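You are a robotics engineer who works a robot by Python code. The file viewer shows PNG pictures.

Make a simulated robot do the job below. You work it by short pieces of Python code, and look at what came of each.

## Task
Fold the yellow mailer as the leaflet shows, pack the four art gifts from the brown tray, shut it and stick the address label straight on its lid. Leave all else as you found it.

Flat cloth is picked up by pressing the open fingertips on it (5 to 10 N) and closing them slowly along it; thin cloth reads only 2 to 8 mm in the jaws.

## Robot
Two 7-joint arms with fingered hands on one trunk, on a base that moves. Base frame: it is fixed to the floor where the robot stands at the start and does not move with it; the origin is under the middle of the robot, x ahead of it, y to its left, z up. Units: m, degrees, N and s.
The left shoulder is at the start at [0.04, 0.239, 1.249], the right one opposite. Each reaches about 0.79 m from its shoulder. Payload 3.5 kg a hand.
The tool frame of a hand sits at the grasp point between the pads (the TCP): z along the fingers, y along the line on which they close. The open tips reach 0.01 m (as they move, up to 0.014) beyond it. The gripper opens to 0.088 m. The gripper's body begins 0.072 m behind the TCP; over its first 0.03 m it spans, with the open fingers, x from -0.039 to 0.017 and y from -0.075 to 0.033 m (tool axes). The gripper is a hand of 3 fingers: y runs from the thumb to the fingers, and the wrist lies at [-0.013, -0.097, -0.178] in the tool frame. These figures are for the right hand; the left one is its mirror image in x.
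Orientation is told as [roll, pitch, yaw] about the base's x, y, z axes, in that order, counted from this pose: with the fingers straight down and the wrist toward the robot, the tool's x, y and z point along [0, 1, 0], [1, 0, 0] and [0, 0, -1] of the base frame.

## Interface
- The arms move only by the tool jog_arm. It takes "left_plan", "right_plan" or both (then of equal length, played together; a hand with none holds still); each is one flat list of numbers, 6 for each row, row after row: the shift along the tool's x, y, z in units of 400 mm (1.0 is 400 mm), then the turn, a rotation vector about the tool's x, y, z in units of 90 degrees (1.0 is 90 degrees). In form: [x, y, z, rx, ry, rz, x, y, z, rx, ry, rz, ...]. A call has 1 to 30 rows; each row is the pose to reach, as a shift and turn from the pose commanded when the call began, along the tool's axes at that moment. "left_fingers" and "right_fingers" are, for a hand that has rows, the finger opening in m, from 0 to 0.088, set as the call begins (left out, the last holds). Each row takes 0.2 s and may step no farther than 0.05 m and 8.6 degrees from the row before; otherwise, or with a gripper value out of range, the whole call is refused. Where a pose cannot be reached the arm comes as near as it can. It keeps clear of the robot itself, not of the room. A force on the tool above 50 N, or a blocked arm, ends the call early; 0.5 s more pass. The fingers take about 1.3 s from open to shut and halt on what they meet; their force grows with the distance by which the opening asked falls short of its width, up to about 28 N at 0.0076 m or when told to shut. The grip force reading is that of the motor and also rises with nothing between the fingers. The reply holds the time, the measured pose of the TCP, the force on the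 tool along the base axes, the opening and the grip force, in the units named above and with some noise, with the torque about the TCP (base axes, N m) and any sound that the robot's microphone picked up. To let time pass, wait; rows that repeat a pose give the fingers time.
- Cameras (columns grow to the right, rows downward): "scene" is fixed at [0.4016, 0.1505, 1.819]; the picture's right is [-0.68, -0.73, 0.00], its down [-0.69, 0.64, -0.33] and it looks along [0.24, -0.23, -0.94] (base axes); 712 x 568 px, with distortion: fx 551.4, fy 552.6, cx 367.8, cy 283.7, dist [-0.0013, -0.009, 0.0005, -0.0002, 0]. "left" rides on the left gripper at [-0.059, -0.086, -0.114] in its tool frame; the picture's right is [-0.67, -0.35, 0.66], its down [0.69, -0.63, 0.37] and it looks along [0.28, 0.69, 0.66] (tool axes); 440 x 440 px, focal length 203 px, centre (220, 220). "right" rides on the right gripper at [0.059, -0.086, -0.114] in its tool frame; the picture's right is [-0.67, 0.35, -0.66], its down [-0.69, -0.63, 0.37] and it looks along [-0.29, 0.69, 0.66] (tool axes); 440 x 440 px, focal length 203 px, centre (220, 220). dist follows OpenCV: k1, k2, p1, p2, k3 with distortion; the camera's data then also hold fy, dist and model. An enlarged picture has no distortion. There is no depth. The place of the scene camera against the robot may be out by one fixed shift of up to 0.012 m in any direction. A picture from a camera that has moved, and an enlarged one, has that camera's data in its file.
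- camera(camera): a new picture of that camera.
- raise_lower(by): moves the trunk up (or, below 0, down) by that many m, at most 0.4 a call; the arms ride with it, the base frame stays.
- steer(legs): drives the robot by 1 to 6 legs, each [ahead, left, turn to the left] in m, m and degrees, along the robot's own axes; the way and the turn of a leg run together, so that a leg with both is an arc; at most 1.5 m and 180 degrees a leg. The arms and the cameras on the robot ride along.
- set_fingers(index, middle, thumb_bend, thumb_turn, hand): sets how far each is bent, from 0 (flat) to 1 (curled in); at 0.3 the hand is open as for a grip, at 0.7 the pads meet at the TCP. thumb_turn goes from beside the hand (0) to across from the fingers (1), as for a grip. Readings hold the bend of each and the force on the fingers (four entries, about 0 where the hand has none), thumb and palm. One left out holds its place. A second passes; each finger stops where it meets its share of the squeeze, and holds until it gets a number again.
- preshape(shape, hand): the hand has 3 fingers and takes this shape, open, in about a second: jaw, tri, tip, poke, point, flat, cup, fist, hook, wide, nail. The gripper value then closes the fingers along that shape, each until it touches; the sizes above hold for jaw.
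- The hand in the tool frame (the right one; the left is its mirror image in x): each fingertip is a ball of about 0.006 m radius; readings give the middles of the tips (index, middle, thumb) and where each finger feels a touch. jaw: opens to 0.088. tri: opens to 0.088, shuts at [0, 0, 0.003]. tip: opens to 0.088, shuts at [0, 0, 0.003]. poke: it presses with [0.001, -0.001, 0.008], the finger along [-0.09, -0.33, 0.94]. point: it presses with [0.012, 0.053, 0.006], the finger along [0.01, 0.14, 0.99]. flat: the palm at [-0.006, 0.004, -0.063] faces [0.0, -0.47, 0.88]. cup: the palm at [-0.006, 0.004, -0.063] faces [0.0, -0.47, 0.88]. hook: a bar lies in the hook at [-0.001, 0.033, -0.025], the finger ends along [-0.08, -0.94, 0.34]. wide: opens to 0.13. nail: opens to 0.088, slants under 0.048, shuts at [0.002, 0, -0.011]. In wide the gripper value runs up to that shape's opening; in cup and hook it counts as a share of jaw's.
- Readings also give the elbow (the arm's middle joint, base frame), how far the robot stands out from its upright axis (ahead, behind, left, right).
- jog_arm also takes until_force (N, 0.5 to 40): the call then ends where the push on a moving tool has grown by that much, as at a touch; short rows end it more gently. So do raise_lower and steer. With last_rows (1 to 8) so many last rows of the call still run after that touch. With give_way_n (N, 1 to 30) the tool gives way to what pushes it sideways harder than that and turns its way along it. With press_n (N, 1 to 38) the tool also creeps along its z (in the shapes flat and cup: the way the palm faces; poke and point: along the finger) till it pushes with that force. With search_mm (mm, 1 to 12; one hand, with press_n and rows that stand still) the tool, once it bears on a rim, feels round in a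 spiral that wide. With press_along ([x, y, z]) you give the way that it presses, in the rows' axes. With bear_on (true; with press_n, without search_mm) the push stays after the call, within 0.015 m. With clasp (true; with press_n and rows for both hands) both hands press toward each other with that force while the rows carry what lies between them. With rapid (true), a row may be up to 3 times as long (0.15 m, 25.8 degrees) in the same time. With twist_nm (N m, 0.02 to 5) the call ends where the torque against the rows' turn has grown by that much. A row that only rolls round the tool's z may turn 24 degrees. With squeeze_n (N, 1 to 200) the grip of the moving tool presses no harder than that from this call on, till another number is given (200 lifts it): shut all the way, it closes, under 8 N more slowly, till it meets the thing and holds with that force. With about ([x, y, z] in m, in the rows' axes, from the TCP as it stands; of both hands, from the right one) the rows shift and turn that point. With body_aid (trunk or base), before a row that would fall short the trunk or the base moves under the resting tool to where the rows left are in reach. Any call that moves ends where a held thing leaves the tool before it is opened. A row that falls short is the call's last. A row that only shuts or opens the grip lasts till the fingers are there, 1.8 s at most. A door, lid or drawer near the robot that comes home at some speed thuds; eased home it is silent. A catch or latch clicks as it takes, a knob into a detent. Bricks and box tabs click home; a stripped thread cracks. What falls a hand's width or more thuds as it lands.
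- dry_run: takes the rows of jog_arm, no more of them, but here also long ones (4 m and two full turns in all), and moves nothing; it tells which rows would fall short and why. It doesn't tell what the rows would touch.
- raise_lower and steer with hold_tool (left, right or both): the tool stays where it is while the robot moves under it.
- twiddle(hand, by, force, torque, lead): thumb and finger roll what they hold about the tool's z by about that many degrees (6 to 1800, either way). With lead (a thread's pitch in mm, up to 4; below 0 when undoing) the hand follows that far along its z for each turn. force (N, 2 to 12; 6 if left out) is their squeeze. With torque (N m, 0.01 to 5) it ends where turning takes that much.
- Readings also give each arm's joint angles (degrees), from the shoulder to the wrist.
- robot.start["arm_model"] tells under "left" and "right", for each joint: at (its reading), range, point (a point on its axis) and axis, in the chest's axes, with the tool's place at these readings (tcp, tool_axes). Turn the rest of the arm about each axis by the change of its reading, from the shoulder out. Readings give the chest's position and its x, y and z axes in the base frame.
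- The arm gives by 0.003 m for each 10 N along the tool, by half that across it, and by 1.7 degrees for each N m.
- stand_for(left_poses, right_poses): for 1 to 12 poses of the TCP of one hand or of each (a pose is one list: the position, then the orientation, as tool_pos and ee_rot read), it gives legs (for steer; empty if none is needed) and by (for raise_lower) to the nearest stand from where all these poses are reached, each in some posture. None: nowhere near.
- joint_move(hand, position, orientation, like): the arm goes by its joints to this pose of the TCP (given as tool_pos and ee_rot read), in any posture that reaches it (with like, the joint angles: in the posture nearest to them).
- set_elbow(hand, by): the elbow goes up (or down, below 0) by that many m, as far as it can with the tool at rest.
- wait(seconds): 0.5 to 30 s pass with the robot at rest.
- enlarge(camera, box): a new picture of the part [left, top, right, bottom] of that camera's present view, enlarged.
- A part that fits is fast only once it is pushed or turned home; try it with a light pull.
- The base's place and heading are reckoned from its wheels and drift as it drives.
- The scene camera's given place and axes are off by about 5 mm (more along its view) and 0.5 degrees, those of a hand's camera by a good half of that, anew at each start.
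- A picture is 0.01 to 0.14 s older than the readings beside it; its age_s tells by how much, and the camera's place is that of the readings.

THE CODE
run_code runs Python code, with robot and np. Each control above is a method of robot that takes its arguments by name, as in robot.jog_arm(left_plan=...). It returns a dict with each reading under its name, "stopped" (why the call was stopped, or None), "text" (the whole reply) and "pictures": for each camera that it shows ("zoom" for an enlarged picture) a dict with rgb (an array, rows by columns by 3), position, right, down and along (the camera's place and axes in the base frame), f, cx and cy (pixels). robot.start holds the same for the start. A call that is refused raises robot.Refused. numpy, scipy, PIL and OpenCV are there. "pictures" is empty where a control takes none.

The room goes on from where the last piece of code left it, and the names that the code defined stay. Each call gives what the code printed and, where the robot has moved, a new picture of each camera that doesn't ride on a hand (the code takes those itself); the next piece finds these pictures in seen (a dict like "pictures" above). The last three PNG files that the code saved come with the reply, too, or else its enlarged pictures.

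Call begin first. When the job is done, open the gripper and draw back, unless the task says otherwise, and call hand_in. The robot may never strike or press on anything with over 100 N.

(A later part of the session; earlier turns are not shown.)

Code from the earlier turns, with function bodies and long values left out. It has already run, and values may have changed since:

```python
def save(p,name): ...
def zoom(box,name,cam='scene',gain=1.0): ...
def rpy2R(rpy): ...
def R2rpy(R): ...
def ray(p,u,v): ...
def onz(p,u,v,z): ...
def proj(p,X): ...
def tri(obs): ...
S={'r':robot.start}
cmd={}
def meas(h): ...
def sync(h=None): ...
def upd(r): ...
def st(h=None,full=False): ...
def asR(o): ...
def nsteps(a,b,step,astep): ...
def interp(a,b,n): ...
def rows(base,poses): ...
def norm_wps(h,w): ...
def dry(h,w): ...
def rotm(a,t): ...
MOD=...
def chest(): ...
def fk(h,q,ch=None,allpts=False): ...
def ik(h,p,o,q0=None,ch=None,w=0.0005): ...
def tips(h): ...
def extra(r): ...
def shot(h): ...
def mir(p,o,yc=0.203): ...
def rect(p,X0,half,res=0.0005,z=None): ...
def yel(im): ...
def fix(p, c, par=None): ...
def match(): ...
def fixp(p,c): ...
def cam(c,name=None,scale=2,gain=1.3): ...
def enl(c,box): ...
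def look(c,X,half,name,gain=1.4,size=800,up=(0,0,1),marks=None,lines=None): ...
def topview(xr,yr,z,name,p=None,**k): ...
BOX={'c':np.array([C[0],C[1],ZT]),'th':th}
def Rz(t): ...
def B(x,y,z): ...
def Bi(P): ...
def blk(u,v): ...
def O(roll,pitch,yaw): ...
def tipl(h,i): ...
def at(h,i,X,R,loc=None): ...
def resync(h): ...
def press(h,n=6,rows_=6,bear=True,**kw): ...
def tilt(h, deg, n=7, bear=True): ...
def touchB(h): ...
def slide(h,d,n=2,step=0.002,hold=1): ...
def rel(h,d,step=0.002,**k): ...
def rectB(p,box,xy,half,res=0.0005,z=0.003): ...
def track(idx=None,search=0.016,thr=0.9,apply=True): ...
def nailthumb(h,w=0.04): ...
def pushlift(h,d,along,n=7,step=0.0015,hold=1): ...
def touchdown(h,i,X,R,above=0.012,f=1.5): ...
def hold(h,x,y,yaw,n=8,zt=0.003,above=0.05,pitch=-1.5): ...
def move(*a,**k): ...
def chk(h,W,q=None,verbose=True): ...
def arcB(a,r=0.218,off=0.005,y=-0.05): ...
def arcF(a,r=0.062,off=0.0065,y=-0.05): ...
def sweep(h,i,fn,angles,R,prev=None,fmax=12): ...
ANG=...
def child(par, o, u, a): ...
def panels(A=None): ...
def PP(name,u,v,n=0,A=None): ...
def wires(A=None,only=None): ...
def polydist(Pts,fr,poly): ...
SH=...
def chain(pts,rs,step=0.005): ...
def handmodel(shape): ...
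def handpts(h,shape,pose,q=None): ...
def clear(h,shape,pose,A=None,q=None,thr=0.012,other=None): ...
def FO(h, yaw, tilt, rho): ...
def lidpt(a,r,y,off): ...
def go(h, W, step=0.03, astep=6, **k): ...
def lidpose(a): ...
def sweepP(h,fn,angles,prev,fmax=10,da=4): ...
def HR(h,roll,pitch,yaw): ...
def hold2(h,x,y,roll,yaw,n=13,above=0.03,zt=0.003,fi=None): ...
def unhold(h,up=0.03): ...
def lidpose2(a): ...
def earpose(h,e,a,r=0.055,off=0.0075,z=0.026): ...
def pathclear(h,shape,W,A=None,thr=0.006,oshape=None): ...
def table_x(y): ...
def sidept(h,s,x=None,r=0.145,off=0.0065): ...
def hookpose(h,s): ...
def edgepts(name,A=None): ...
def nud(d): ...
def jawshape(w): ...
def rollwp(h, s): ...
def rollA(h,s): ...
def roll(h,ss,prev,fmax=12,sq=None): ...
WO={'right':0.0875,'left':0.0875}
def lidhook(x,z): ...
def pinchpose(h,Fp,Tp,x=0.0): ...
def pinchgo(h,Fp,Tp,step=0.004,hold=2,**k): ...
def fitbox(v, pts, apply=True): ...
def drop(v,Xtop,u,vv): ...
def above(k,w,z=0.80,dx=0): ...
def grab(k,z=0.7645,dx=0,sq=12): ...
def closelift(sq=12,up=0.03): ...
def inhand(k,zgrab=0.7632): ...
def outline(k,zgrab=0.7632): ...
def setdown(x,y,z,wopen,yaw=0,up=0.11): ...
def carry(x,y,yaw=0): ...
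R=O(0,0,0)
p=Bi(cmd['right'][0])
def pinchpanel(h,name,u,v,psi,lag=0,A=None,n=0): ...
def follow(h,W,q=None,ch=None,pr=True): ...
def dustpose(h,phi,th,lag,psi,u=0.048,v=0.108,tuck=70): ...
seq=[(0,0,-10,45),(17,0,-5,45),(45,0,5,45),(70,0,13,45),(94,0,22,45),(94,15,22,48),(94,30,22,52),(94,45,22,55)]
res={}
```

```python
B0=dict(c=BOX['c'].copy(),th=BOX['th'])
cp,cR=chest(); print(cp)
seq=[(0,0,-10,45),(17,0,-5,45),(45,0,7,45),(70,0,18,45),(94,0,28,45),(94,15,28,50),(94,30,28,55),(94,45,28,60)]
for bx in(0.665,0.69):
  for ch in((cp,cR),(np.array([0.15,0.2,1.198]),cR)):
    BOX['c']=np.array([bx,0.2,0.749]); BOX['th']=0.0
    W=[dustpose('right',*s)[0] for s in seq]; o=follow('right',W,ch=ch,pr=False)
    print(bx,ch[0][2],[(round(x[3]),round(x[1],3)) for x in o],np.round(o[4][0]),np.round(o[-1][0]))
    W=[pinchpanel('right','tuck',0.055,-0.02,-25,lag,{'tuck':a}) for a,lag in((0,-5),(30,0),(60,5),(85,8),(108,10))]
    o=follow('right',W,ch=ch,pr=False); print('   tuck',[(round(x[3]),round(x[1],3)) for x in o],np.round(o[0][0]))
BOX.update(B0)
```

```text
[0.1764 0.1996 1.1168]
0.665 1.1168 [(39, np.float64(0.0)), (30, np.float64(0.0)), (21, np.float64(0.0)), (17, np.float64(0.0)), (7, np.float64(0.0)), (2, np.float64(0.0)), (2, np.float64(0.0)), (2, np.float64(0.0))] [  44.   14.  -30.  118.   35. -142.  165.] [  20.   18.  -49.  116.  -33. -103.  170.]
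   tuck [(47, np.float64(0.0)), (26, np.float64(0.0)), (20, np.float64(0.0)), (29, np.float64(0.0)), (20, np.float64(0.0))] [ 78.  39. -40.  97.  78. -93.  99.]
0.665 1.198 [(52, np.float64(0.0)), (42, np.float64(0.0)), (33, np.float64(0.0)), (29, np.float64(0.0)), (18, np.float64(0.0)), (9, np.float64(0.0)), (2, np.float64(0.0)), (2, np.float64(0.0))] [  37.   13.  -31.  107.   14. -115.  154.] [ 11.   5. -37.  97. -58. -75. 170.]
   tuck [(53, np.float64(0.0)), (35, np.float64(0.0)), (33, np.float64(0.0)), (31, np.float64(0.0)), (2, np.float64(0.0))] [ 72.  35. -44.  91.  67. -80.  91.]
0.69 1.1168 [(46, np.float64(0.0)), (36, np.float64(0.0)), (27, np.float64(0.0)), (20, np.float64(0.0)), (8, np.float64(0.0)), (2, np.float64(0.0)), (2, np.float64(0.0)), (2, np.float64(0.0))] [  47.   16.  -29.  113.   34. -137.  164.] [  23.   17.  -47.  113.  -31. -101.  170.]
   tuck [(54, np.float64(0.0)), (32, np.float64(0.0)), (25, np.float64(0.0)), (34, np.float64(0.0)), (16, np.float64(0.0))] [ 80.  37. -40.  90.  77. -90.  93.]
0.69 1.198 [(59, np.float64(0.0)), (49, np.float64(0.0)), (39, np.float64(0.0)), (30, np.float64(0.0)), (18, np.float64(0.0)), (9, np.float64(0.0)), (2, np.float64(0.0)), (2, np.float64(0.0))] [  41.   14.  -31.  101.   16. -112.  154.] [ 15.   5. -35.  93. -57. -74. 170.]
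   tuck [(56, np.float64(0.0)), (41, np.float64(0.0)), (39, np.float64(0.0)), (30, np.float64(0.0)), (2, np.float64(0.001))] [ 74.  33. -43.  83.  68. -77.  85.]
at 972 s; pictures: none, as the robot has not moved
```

```python
def dustpose(h,phi,th,lean,psi,u=0.048,v=0.108,tuck=70,tw=0):
    nm='dustL' if h=='left' else 'dustR'
    A={nm:phi,'lid':th,'tuck':tuck}
    X=PP(nm,u,v,0,A)
    _,R=pinchpanel(h,nm,u,v,psi,0,A)
    R=R@rotm([1,0,0],np.radians(lean))@rotm([0,0,1],np.radians(tw*(1 if h=='right' else -1)))
    return (X-R@np.array([0,0,0.003]),R),A
BOX['c']=np.array([0.665,0.2,0.749]); BOX['th']=0.0
ch=(np.array([0.15,0.2,1.198]),cR)
(p,R),_=dustpose('right',94,0,25,45); print(R[:,2].round(2),R[:,1].round(2))
for ps in((45,45,60),(55,55,65),(60,60,70),(45,55,70)):
    seq=[(0,0,-8,ps[0]),(17,0,-4,ps[0]),(45,0,7,ps[0]),(70,0,16,ps[1]),(94,0,25,ps[1]),(94,15,25,(2*ps[1]+ps[2])/3),(94,30,25,(ps[1]+2*ps[2])/3),(94,45,25,ps[2])]
    res={}
    for h in('right','left'):
        W=[dustpose(h,*s)[0] for s in seq]; res[h]=(W,follow(h,W,ch=ch,pr=False))
    o=res['right'][1]
    print(ps,[(round(x[3])) for x in o],np.round(o[4][0]),np.round(o[-1][0]))
    for i,s in enumerate(seq):
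        A={'dustL':s[0],'dustR':s[0],'lid':s[1],'tuck':70}
        oth=handpts('left','shut',res['left'][0][i])
        c=[c for c in clear('right','shut',res['right'][0][i],A,thr=0.015,other=oth) if c[2]!='dustR']
        if c: print('   ',s,c)
BOX.update(B0)
```

```text
[ 0.66  0.38 -0.65] [ 0.23 -0.92 -0.3 ]
(45, 45, 60) [53, 42, 34, 28, 12, 5, 2, 2] [  35.    3.  -20.  107.   17. -117.  160.] [  6.   4. -30. 106. -43. -63. 170.]
    (94, 30, 25, 55.0) [(11, 'thumb', 'tuck')]
    (94, 45, 25, 60) [(6, 'thumb', 'tuck')]
(55, 55, 65) [50, 42, 37, 18, 2, 2, 2, 2] [  41.    6.  -19.  103.   36. -134.  170.] [ 10.   8. -33. 109. -30. -73. 170.]
    (94, 0, 25, 55) [(11, 'thumb', 'tuck')]
    (94, 15, 25, 58.333333333333336) [(8, 'thumb', 'tuck')]
    (94, 30, 25, 61.666666666666664) [(5, 'thumb', 'tuck')]
    (94, 45, 25, 65) [(2, 'thumb', 'tuck')]
(60, 60, 70) [49, 42, 38, 14, 2, 2, 2, 2] [  43.    3.  -15.  100.   40. -140.  170.] [ 13.  11. -35. 111. -20. -82. 170.]
    (94, 0, 25, 60) [(6, 'thumb', 'tuck')]
    (94, 15, 25, 63.333333333333336) [(3, 'thumb', 'tuck')]
    (94, 30, 25, 66.66666666666667) [(0, 'thumb', 'tuck')]
    (94, 45, 25, 70) [(-2, 'thumb', 'tuck')]
(45, 55, 70) [53, 42, 34, 25, 8, 4, 2, 2] [  40.    2.  -15.  103.   30. -132.  164.] [ 13.  11. -35. 111. -19. -82. 170.]
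    (94, 0, 25, 55) [(11, 'thumb', 'tuck')]
    (94, 15, 25, 60.0) [(6, 'thumb', 'tuck')]
    (94, 30, 25, 65.0) [(2, 'thumb', 'tuck')]
    (94, 45, 25, 70) [(-2, 'thumb', 'tuck')]
at 972 s; pictures: none, as the robot has not moved
```

```python
def dustpose(h,phi,th,lean,psi,u=0.048,v=0.108,tuck=70,tw=0,flip=False):
    nm='dustL' if h=='left' else 'dustR'
    A={nm:phi,'lid':th,'tuck':tuck}
    X=PP(nm,u,v,0,A)
    _,R=pinchpanel(h,nm,u,v,psi,0,A)
    R=R@rotm([1,0,0],np.radians(lean))@rotm([0,0,1],np.radians((tw+180*flip)*(1 if h=='right' else -1)))
    return (X-R@np.array([0,0,0.003]),R),A
BOX['c']=np.array([0.645,0.2,0.749]); BOX['th']=0.0
for ch in((cp,cR),(np.array([0.15,0.2,1.198]),cR)):
  for ps in((45,45,60),(30,40,55)):
    seq=[(0,0,-20,ps[0]),(17,0,-18,ps[0]),(45,0,-10,ps[0]),(70,0,-3,ps[1]),(94,0,5,ps[1]),(94,15,5,(2*ps[1]+ps[2])/3),(94,30,5,(ps[1]+2*ps[2])/3),(94,45,5,ps[2])]
    W=[dustpose('right',*s,flip=True)[0] for s in seq]
    q,e,ea=ik('right',*W[4],q0=[40,50,-30,100,30,-90,-20],ch=ch)
    o=follow('right',W[4::-1],q=q,ch=ch,pr=False)[::-1]+follow('right',W[5:],q=q,ch=ch,pr=False)
    print(ch[0][2],ps,[(round(x[3]),round(float(x[1]),3)) for x in o],np.round(o[0][0]),np.round(o[4][0]),np.round(o[-1][0]))
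    for i,s in enumerate(seq):
        A={'dustL':s[0],'dustR':s[0],'lid':s[1],'tuck':70}
        c=[c for c in clear('right','shut',W[i],A,thr=0.015) if c[2]!='dustR']
        if c: print('   ',s,c)
BOX.update(B0)
```

```text
1.1168 (45, 45, 60) [(11, 0.0), (24, 0.0), (42, 0.0), (31, 0.0), (22, 0.0), (14, 0.0), (11, 0.0), (14, 0.0)] [  67.   43.  -30.   65.  153. -127. -108.] [ 42.  45. -24. 122.  74. -72. -26.] [  9.  37. -27. 130.  28. -32. -57.]
    (94, 0, 5, 45) [(14, 'palm', 'tuck')]
    (94, 15, 5, 50.0) [(9, 'palm', 'tuck'), (12, 'middle', 'tuck')]
    (94, 30, 5, 55.0) [(3, 'palm', 'tuck'), (6, 'middle', 'tuck')]
    (94, 45, 5, 60) [(-2, 'palm', 'tuck'), (1, 'middle', 'tuck')]
1.1168 (30, 40, 55) [(5, 0.0), (21, 0.0), (40, 0.0), (28, 0.0), (20, 0.0), (13, 0.0), (11, 0.0), (15, 0.0)] [  62.   42.  -25.   61.  159. -124. -119.] [ 40.  46. -25. 124.  67. -67. -28.] [  8.  37. -28. 129.  21. -25. -58.]
    (94, 15, 5, 45.0) [(14, 'palm', 'tuck')]
    (94, 30, 5, 50.0) [(9, 'palm', 'tuck'), (12, 'middle', 'tuck')]
    (94, 45, 5, 55) [(3, 'palm', 'tuck'), (6, 'middle', 'tuck')]
1.198 (45, 45, 60) [(18, 0.0), (28, 0.0), (43, 0.0), (42, 0.0), (33, 0.0), (27, 0.0), (26, 0.0), (31, 0.0)] [  69.   36.  -37.   46.  146. -121. -128.] [ 40.  45. -34. 111.  66. -53. -37.] [ 12.  36. -33. 113.  21. -13. -62.]
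    (94, 0, 5, 45) [(14, 'palm', 'tuck')]
    (94, 15, 5, 50.0) [(9, 'palm', 'tuck'), (12, 'middle', 'tuck')]
    (94, 30, 5, 55.0) [(3, 'palm', 'tuck'), (6, 'middle', 'tuck')]
    (94, 45, 5, 60) [(-2, 'palm', 'tuck'), (1, 'middle', 'tuck')]
1.198 (30, 40, 55) [(7, 0.0), (20, 0.0), (41, 0.0), (40, 0.0), (32, 0.0), (27, 0.0), (27, 0.0), (33, 0.0)] [  68.   34.  -33.   35.  157. -125. -138.] [ 38.  46. -35. 112.  59. -49. -38.] [ 10.  35. -33. 111.  14.  -7. -64.]
    (94, 15, 5, 45.0) [(14, 'palm', 'tuck')]
    (94, 30, 5, 50.0) [(9, 'palm', 'tuck'), (12, 'middle', 'tuck')]
    (94, 45, 5, 55) [(3, 'palm', 'tuck'), (6, 'middle', 'tuck')]
at 972 s; pictures: none, as the robot has not moved
```

```python
r=upd(robot.raise_lower(by=0.08)); sync('left'); sync('right'); print(r['chest position'])
for h in('right','left'):
    r=upd(robot.preshape(shape='tip',hand=h)); st(h,True); print(r[h+'_bend'])
for w in(0.03,0.0):
    r=upd(robot.jog_arm(right_plan=[0.]*6*5,left_plan=[0.]*6*5,right_fingers=w,left_fingers=w,squeeze_n=10))
    for h in('right','left'): st(h,True); print(r[h+'_bend'])
v=look('right',meas('right')[0]+[0,0,0.03],0.06,'r1.png')
v=look('scene',meas('right')[0]+[0,0,0.03],0.09,'s1.png')
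```

```text
[0.1504, 0.1998, 1.197]
right pos [ 0.5746 -0.0779  0.948 ] rot [-0.1, 0.0, -4.9] F [1.2, 0.3, -0.1] w 0.0825 gf 0.0 ff [0.0, 0.0, 0.0, 0.0, 0.0, 0.0]
    joints [34.5, 76.2, -38.9, 132.8, 66.9, -88.8, 95.9] elbow [0.3058, -0.3167, 1.1396] tips [[0.001, 0.0479, 0.0015], [-0.0082, -0.003, -0.035], [-0.0002, -0.0503, 0.0007]]
[0.31, 0.9, 0.33, 0.98]
left pos [0.5917 0.4603 0.9622] rot [0.1, -0.2, -87.8] F [0.4, 0.7, -0.4] w 0.0822 gf 0.1 ff [0.0, 0.0, 0.0, 0.1, 0.0, 0.1]
    joints [42.1, 69.6, -34.5, 101.0, 132.6, -86.0, -32.5] elbow [0.3452, 0.6969, 1.1293] tips [[0.0005, 0.0502, 0.0026], [0.0081, -0.0034, -0.035], [0.0011, -0.0496, 0.0012]]
[0.3, 0.9, 0.35, 0.98]
right pos [ 0.5745 -0.078   0.9483] rot [-0.1, 0.0, -4.9] F [-1.0, -0.3, 0.3] w 0.032 gf 0.2 ff [0.0, 0.1, 0.0, 0.0, 0.0, 0.0]
    joints [34.6, 76.2, -38.9, 132.8, 66.9, -88.8, 95.9] elbow [0.3058, -0.3167, 1.1396] tips [[-0.0002, 0.0216, 0.0039], [-0.0077, -0.0031, -0.0393], [0.0, -0.0211, 0.0019]]
[0.57, 0.93, 0.55, 1.0]
left pos [0.5917 0.4603 0.9623] rot [0.1, -0.2, -87.8] F [-0.7, -0.1, 0.5] w 0.0308 gf 0.1 ff [0.0, 0.0, 0.0, 0.0, 0.0, 0.0]
    joints [42.1, 69.6, -34.5, 101.0, 132.6, -86.0, -32.5] elbow [0.3452, 0.6969, 1.1293] tips [[-0.0001, 0.0209, 0.0027], [0.0077, -0.0029, -0.0392], [-0.0004, -0.0223, 0.0028]]
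[0.56, 0.93, 0.57, 1.0]
right pos [ 0.5745 -0.078   0.9483] rot [-0.1, 0.0, -4.9] F [0.0, -0.1, 0.3] w 0.0 gf 10.0 ff [0.1, 0.1, 0.0, 0.0, 0.1, 0.0]
    joints [34.6, 76.2, -38.9, 132.8, 66.9, -88.8, 95.9] elbow [0.3058, -0.3167, 1.1396] tips [[0.0011, 0.002, 0.003], [-0.0068, -0.0021, -0.0486], [-0.0014, -0.0054, 0.0028]]
[0.7, 1.0, 0.7, 1.0]
left pos [0.5917 0.4603 0.9623] rot [0.1, -0.2, -87.8] F [-0.4, 0.0, 0.5] w 0.0 gf 10.2 ff [0.1, 0.0, 0.0, 0.0, 0.0, 0.0]
    joints [42.1, 69.6, -34.5, 101.0, 132.6, -86.0, -32.5] elbow [0.3452, 0.6969, 1.1293] tips [[-0.0027, -0.0022, 0.0019], [0.0068, -0.0027, -0.0407], [0.0064, -0.0016, 0.0004]]
[0.72, 0.93, 0.7, 1.0]
at 984 s; pictures: scene, r1.png, s1.png
```

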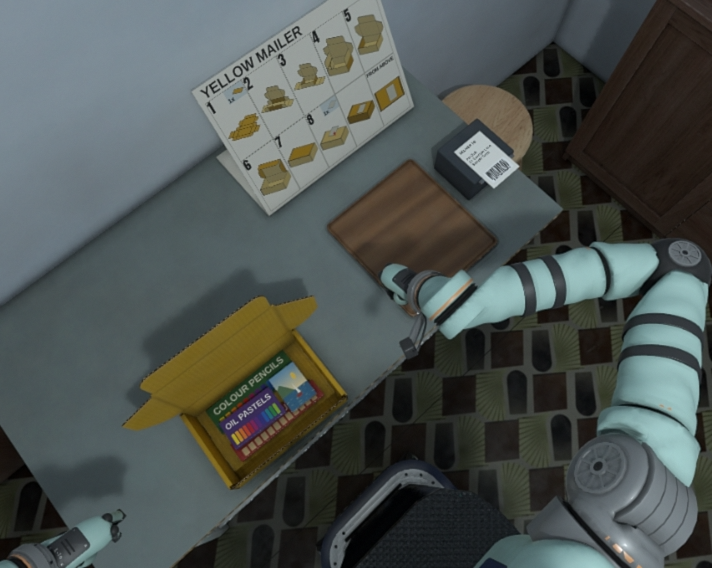

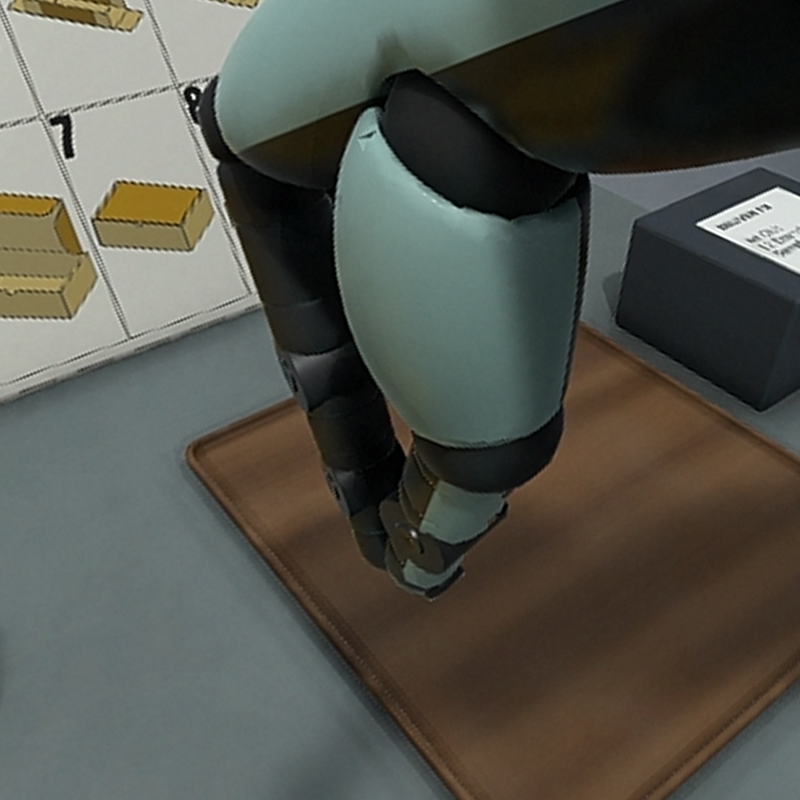

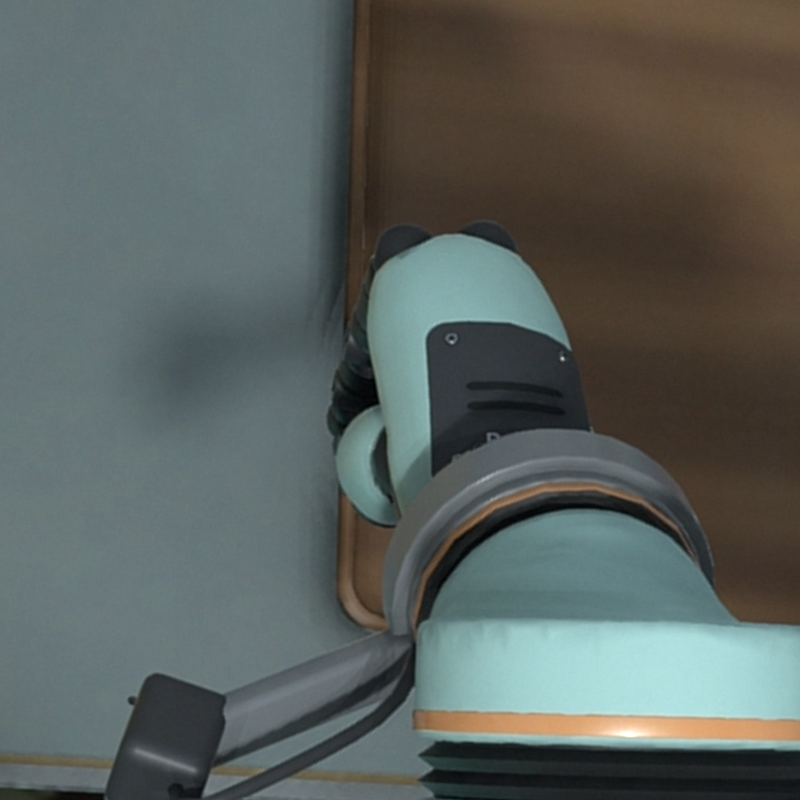

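```python
r=upd(robot.jog_arm(right_plan=[0.]*6*3,left_plan=[0.]*6*3,right_fingers=0.04,left_fingers=0.04,squeeze_n=200))
for h in('right','left'): r=upd(robot.preshape(shape='poke',hand=h)); sync(h); st(h,True)
BOX['c']=B(0,0.0015,0); BOX['c'][2]=0.749
Wd={}
for h,s in(('right',-1),('left',1)):
    R=rpy2R([0,-58,-s*38])
    W=[at(h,0,B(-0.11,s*0.22,0.15),rpy2R([0,-35,-s*45])),at(h,0,B(-0.11,s*0.11,0.08),R),at(h,0,B(-0.097,s*0.085,0.045),R)]
    Wd[h]=W; print(h); follow(h,W); print(pathclear(h,'poke',W,thr=0.01))
    print(clear(h,'poke',at(h,0,B(-0.0855,s*0.085,0.045),R),thr=0.01))
```

```text
right pos [ 0.5745 -0.078   0.9483] rot [-0.1, 0.0, -4.9] F [-0.2, -0.3, 0.6] w 0.0001 gf 0.0 ff [0.0, 0.0, 0.1, 0.0, 0.1, 0.0]
    joints [34.6, 76.2, -38.9, 132.8, 66.9, -88.8, 95.9] elbow [0.3058, -0.3167, 1.1396] tips [[0.0007, 0.0035, 0.003], [-0.0086, -0.0027, -0.0349], [0.009, 0.0003, -0.0316]]
left pos [0.5917 0.4603 0.9623] rot [0.1, -0.2, -87.8] F [0.2, 0.1, 0.1] w 0.0 gf 0.1 ff [0.0, 0.0, 0.0, 0.1, 0.0, 0.0]
    joints [42.1, 69.6, -34.5, 101.0, 132.6, -86.0, -32.5] elbow [0.3452, 0.6969, 1.1293] tips [[-0.0023, 0.0034, 0.0029], [0.0076, -0.0033, -0.0367], [-0.01, 0.0021, -0.0324]]
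right
[ 0.486 -0.012  0.9  ] [-11.  73. -25. 131.  -9.  -1.  58.] 0.0 0.0 margin 13
[0.494 0.098 0.829] [-16.  26. -27. 108. -25.  24.  25.] 0.0 0.0 margin 36
[0.509 0.122 0.794] [-12.  20. -28.  98. -27.  28.  21.] 0.0 0.0 margin 43
{(2, 'middle', 'front'): 8}
[(-4, 'middle', 'front'), (0, 'index', 'front')]
left
[0.521 0.434 0.899] [ -9.  70. -20. 124. 119.  -8. -64.] 0.0 0.0 margin 20
[0.511 0.324 0.828] [ -18.   18.  -16.  106.  141.  -32. -115.] 0.0 0.0 margin 23
[0.522 0.298 0.793] [ -15.   11.  -16.   97.  142.  -37. -120.] 0.0 0.0 margin 22
{}
[(-1, 'middle', 'front'), (1, 'index', 'front')]
at 991 s; pictures: scene
```

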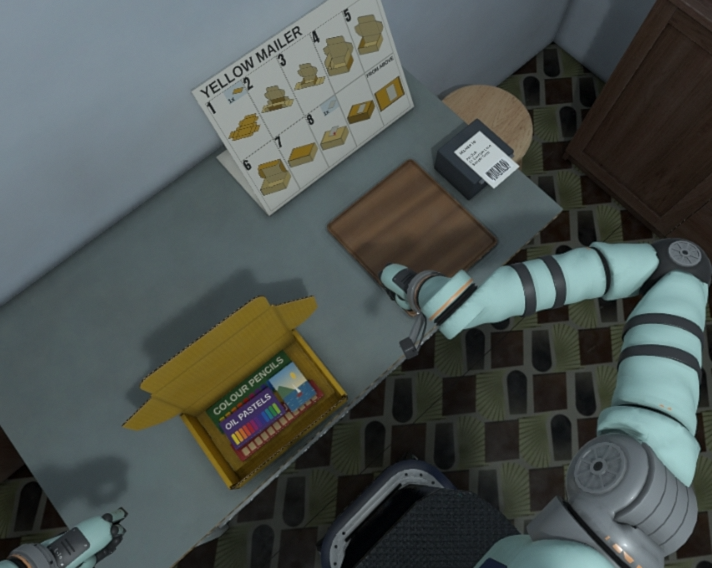

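```python
for h in('right','left'): go(h,Wd[h]); sync(h)
st('right',True); st('left',True)
def tgt(h,x):
    s=1 if h=='left' else -1; R=rpy2R([0,-58,-s*38]); return at(h,0,np.array([x,0.2+s*0.085,0.794]),R)
r=move(right=tgt('right',0.522),left=tgt('left',0.522),step=0.004,quiet=True); print(r['right_finger forces'],r['left_finger forces'],extra(r))
r=move(right=tgt('right',0.548),left=tgt('left',0.548),step=0.004,quiet=True,until_force=8); print(r['right_finger forces'],r['left_finger forces'],extra(r))
r=move(right=tgt('right',0.575),left=tgt('left',0.575),step=0.004,quiet=True,until_force=8); print(r['right_finger forces'],r['left_finger forces'],extra(r))
print(tips('right')[0],tips('left')[0])
r=move(right=tgt('right',0.55),left=tgt('left',0.55),step=0.01,quiet=True)
BOX['c']=np.array([0.665,0.2,0.749]); BOX['th']=0.0
vb=look('scene',B(0,0,0.078),0.17,'s1.png',size=1000,lines=wires(only=['front','spL','spR','back']))
```

```text
right pos [0.5098 0.1201 0.7955] rot [0.0, -58.1, 38.2] F [-0.9, 0.6, -0.3] w 0.0001 gf 0.0 ff [0.0, 0.1, 0.0, 0.0, 0.1, 0.1]
    joints [-12.7, 18.6, -26.8, 97.8, -30.9, 29.1, 23.7] elbow [0.1167, -0.1258, 0.9171] tips [[0.0015, 0.0012, 0.0021], [-0.0074, -0.003, -0.0391], [0.0049, -0.0022, -0.0344]]
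left pos [0.5218 0.299  0.7927] rot [0.0, -57.9, -38.0] F [0.4, 0.6, -0.7] w 0.0 gf 0.0 ff [0.0, 0.0, 0.0, 0.0, 0.1, 0.0]
    joints [-16.1, 3.8, -8.9, 96.2, 131.5, -44.6, -109.8] elbow [0.1017, 0.4554, 0.9079] tips [[-0.0017, -0.0006, 0.0016], [0.008, -0.0027, -0.039], [-0.0051, -0.003, -0.0346]]
[0.1, 0.3, 0.1, 0.0, 0.0, 0.0] [0.0, 0.0, 0.0, 0.1, 0.1, 0.0] []
[0.1, 0.0, 0.1, 0.0, 0.1, 0.0] [1.1, 0.0, 0.0, 0.0, 0.0, 0.1] []
[0.5, 0.0, 0.0, 0.0, 0.0, 0.0] [0.0, 0.1, 0.0, 0.0, 0.1, 0.0] []
[0.5767 0.1167 0.7954] [0.5789 0.283  0.7978]
at 1008 s; pictures: scene, s1.png
```

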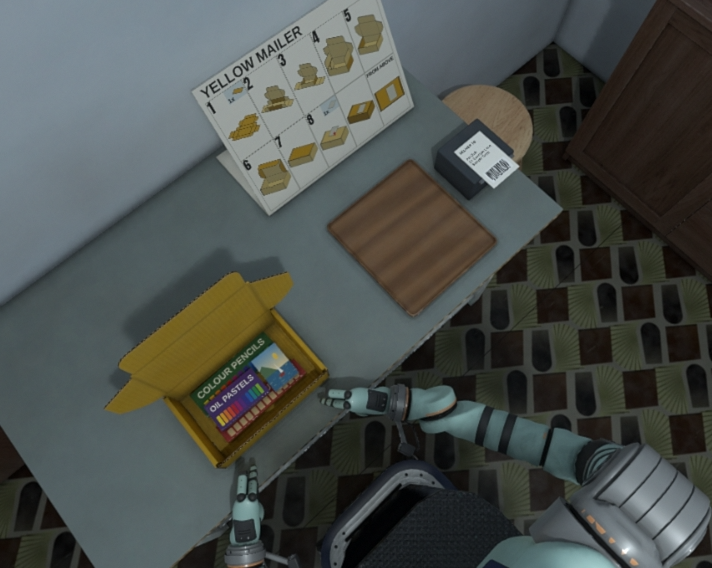

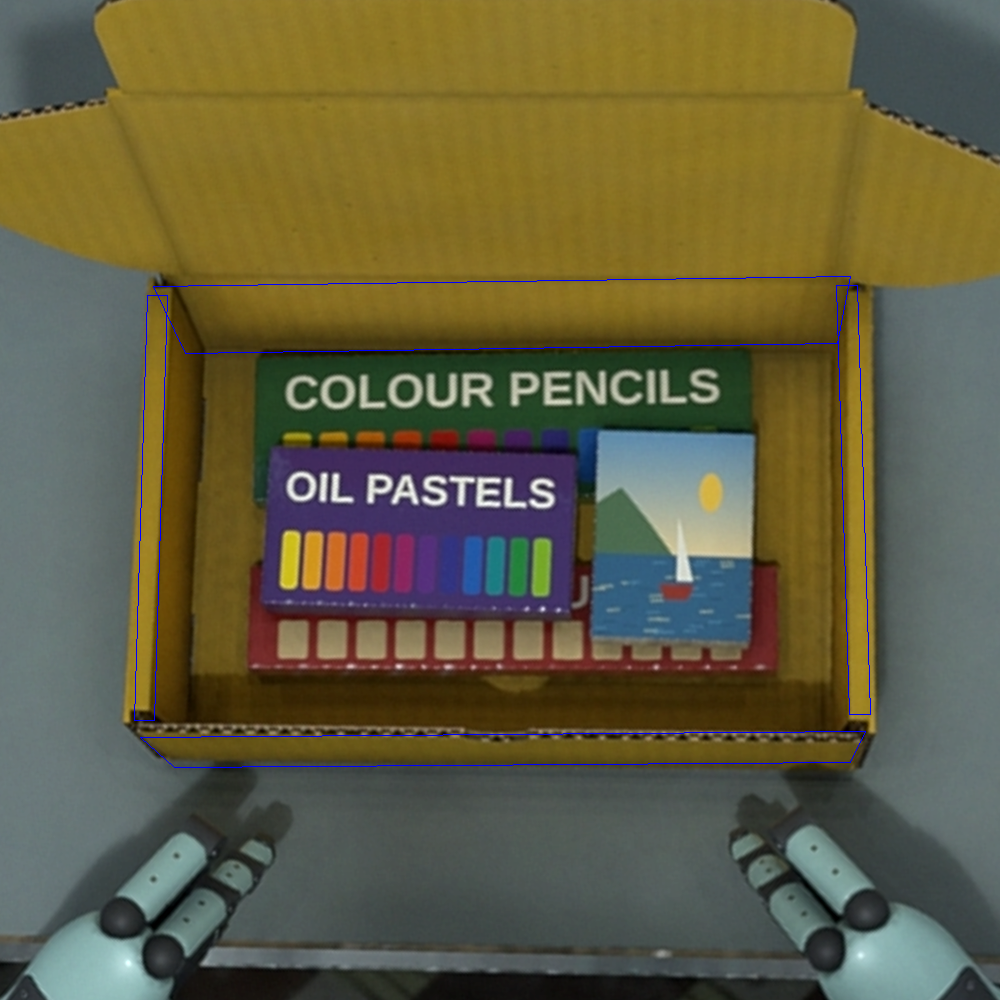

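```python
CORN2=[(-0.0775,0.1255,0.078),(-0.0775,-0.1255,0.078),(0.0775,0.1255,0.078),(0.0775,-0.1255,0.078)]
fitbox(vb,[(c,*u) for c,u in zip(CORN2,[(124,722),(877,733),(149,280),(874,287)])])
LID=['lid','tuck','dustL','dustR']
vs=look('scene',B(0.07,0,0.17),0.2,'s1.png',size=1000,lines=wires(only=LID+['front','spL','spR']))
vr=look('right',B(0.07,0,0.17),0.2,'r1.png',size=1000,lines=wires(only=LID+['front','spL','spR']))
```

```text
fit [0.6646 0.1987] -1.424693703540826 [ 0.0007 -0.0002  0.0003  0.0002 -0.0007 -0.0003 -0.0003  0.0003]
at 1008 s; pictures: s1.png, r1.png
```

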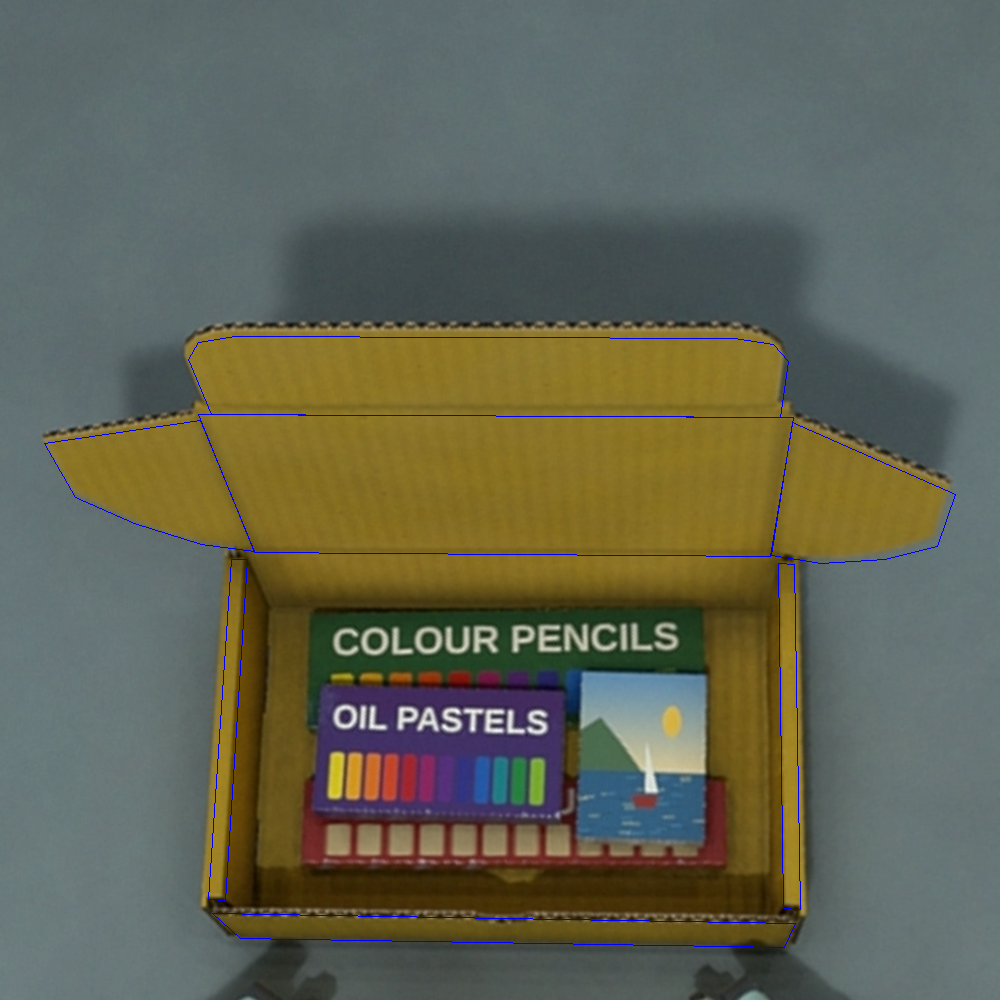

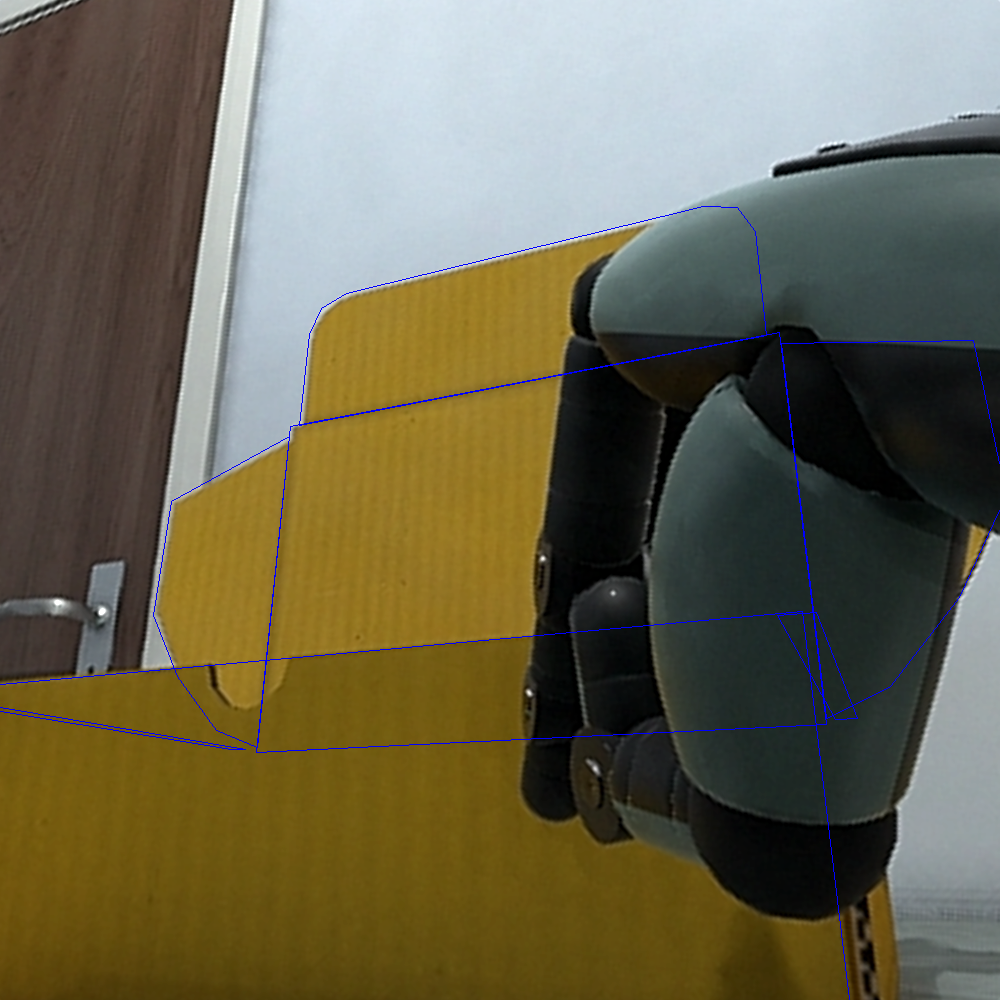

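```python
ANG['lid']=-2; ANG['dustR']=16
print(WO)
```

```text
{'right': 0.035, 'left': 0.035}
at 1008 s; pictures: none, as the robot has not moved
```

```python
sync('left'); sync('right')
WL=[(B(-0.15,0.20,0.10),O(0,-45,-50)),(B(-0.08,0.30,0.16),O(0,-28,-70)),(B(-0.03,0.30,0.17),O(0,-25,-80))]
follow('left',WL); print(pathclear('left','poke',WL,thr=0.015))
go('left',WL); sync('left')
TU,TV,TPSI=0.054,-0.015,-25
def tuckpose(a,lag,th=None,back=0,tw=0):
    A={'tuck':a}
    if th is not None: A['lid']=th
    p,R=pinchpanel('right','tuck',TU,TV,TPSI,lag,A); p=p+R@np.array([0,0,0.003]); R=R@rotm([0,0,1],np.radians(tw))
    return (p-R@np.array([0,0,0.003+back]),R)
P1=tuckpose(0,0,back=0.04)
WR=[(B(-0.13,-0.18,0.12),O(0,-40,40)),(B(-0.06,-0.18,0.25),O(0,-15,25)),(B(0.0,-0.08,0.335),P1[1]),P1]
follow('right',WR); print(pathclear('right','j40',WR,thr=0.015))
go('right',WR[:2]); r=upd(robot.preshape(shape='jaw',hand='right')); sync('right')
go('right',WR[2:],rf=0.03); st('right',True)
vl=look('left',B(0.05,0,0.2),0.17,'r1.png',size=900,lines=wires(only=LID))
```

```text
[0.52  0.402 0.849] [-12.  32.  -5. 109. 124. -48. -73.] 0.0 0.0 margin 35
[0.592 0.501 0.909] [ 15.  57. -10.  89. 141. -77. -56.] 0.0 0.0 margin 23
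[0.642 0.499 0.919] [ 33.  53. -18.  70. 147. -95. -55.] 0.0 0.0 margin 17
{}
[0.53  0.022 0.869] [ -4.  56. -31. 122. -17.  -6.  60.] 0.0 0.0 margin 22
[0.6   0.02  0.999] [ 39.  69. -38. 134.  57. -70.  70.] 0.0 0.0 margin 10
[0.663 0.119 1.084] [ 67.  52. -43. 113.  86. -91. 105.] 0.0 0.0 margin 31
[0.753 0.163 1.07 ] [ 74.  37. -46.  86.  80. -84.  91.] 0.0 0.0 margin 58
{(0, 'middle', 'front'): 8, (3, 'middle', 'tuck'): 13}
right pos [0.7556 0.1636 1.0704] rot [24.9, 2.9, -1.4] F [-1.5, -0.4, 0.0] w 0.0286 gf 0.0 ff [0.1, 0.1, 0.0, 0.0, 0.0, 0.0]
    joints [75.9, 38.8, -49.8, 85.8, 81.8, -81.5, 91.8] elbow [0.4883, -0.1406, 1.1616] tips [[0.0048, 0.0203, 0.004], [-0.0089, 0.0213, 0.0035], [0.0002, -0.0204, 0.0025]]
at 1017 s; pictures: scene, r1.png
```

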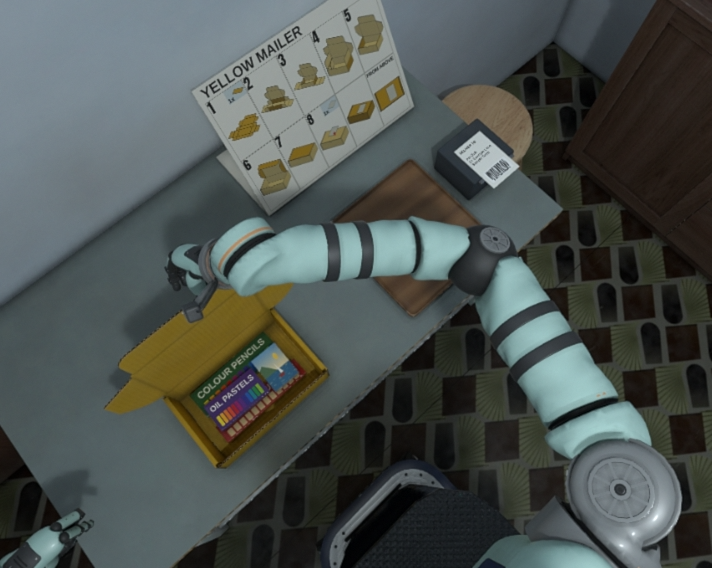

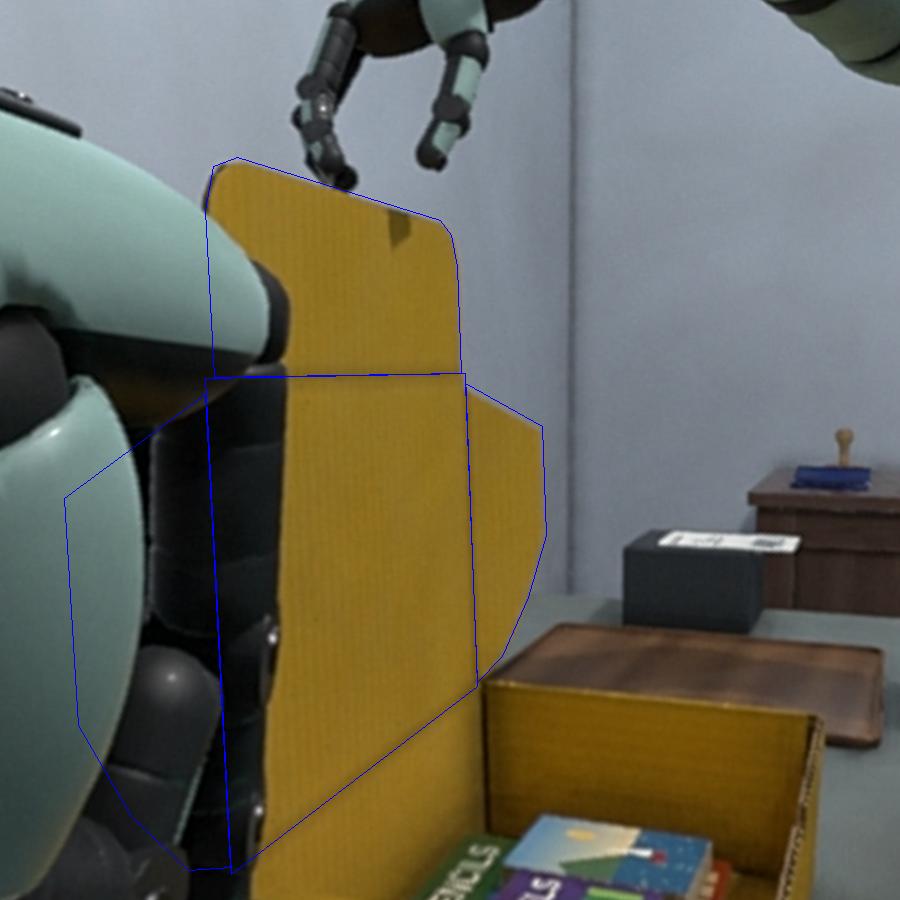

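```python
sync('right')
go('right',[tuckpose(0,0)],step=0.008); st('right')
r=upd(robot.jog_arm(right_plan=[0.]*6*5,right_fingers=0.0,squeeze_n=14)); st('right',True); print(extra(r),touchB('right'),[Bi(t) for t in tips('right')])
vl=look('left',B(0.05,0,0.2),0.17,'r1.png',size=900,lines=wires(only=LID))
vs=look('scene',B(0.04,0,0.15),0.2,'s1.png',size=900,lines=wires(only=LID+['front','spL','spR']))
```

```text
right pos [0.7513 0.1799 1.0337] rot [25.3, 2.3, -1.5] F [-0.2, -0.6, -0.5] w 0.0286 gf 0.0 ff [0.0, 0.0, 0.1, 0.0, 0.1, 0.1]
right pos [0.7515 0.1801 1.0332] rot [24.9, 2.1, -1.6] F [0.4, -0.8, 1.3] w 0.0002 gf 13.9 ff [11.2, 2.5, 0.0, 0.0, 13.4, 0.0]
    joints [72.8, 36.1, -51.8, 86.4, 75.0, -78.3, 93.7] elbow [0.4855, -0.1347, 1.1422] tips [[0.0048, 0.0019, 0.0021], [-0.0089, 0.0037, 0.003], [-0.0001, -0.0077, 0.0021]]
[] [array([ 0.0867, -0.011 ,  0.2827]), array([ 0.086 , -0.0233,  0.2779]), array([ 0.0835, -0.0158,  0.2827])] [array([ 0.0893, -0.0112,  0.2842]), array([ 0.0908, -0.0233,  0.2776]), array([ 0.0796, -0.0156,  0.2825])]
at 1022 s; pictures: scene, r1.png, s1.png
```

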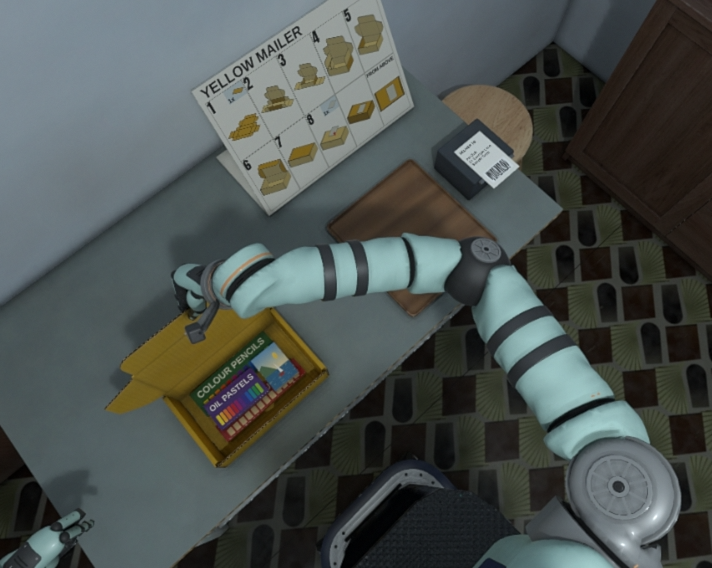

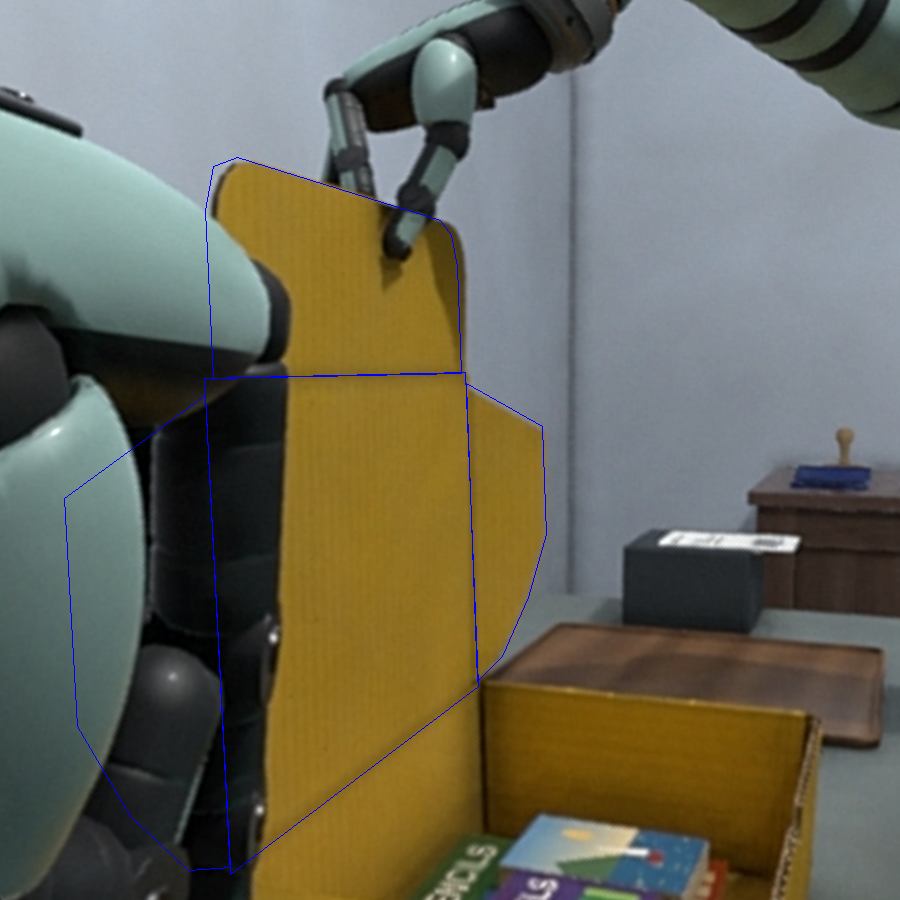

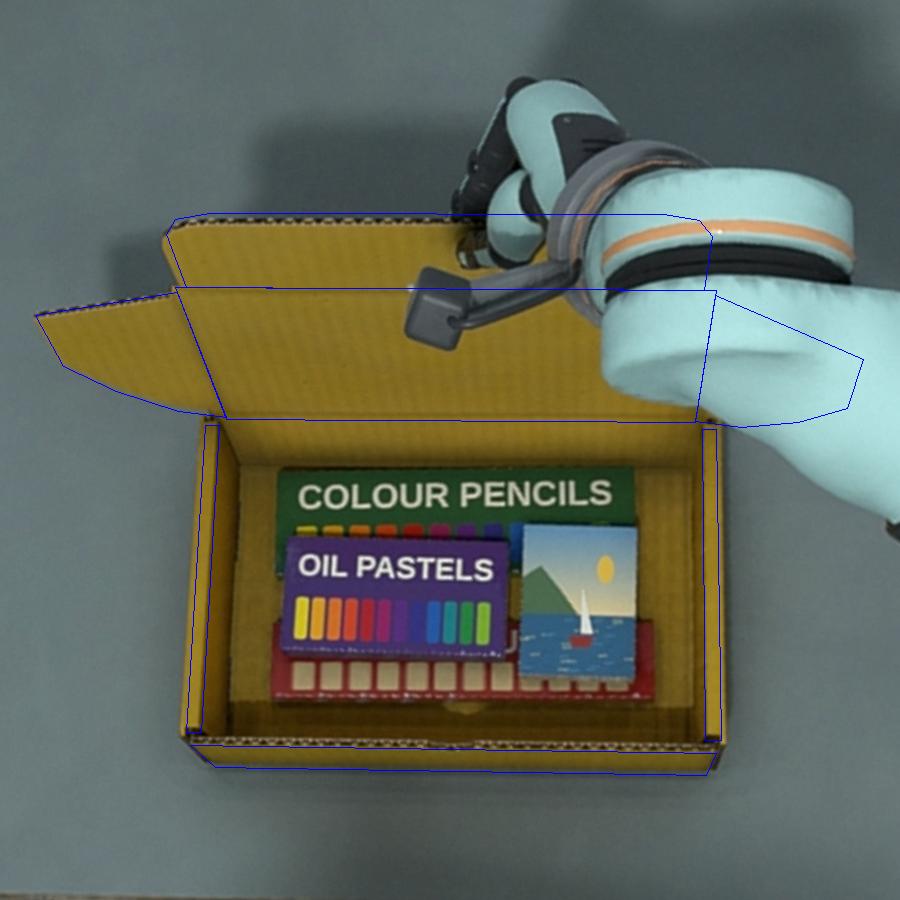

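```python
def tuckpose(a,lag,th=None,back=0,tw=0,off=np.array([0,-0.002,0.0025])):
    A={'tuck':a}
    if th is not None: A['lid']=th
    p,R=pinchpanel('right','tuck',TU,TV,TPSI,lag,A); p=p+R@np.array([0,0,0.003]); R=R@rotm([0,0,1],np.radians(tw))
    return (p-R@(off+[0,0,back]),R)
def tk(seq):
    r=go('right',[tuckpose(a,l) for a,l in seq],step=0.004,astep=3,until_force=14)
    print(r['right_force'],r['right_finger forces'],r['right_gripper_width'],touchB('right'),extra(r))
    A={'tuck':seq[-1][0]}
    global vl,vs
    vl=look('left',B(0.05,0,0.2),0.17,'r1.png',size=900,lines=wires(A,only=LID))
    vs=look('scene',B(0.04,0,0.15),0.2,'s1.png',size=900,lines=wires(A,only=LID+['front','spL','spR']))
tk([(8,-8),(16,-10),(25,-8),(35,-5)])
```

```text
[-1.4, -1.0, 7.3] [15.9, 1.6, 0.0, 0.0, 16.1, 0.0] 0.0002 [array([ 0.049 , -0.0145,  0.2916]), array([ 0.0561, -0.0249,  0.2745]), array([ 0.0535, -0.0145,  0.2754])] []
at 1025 s; pictures: scene, r1.png, s1.png
```

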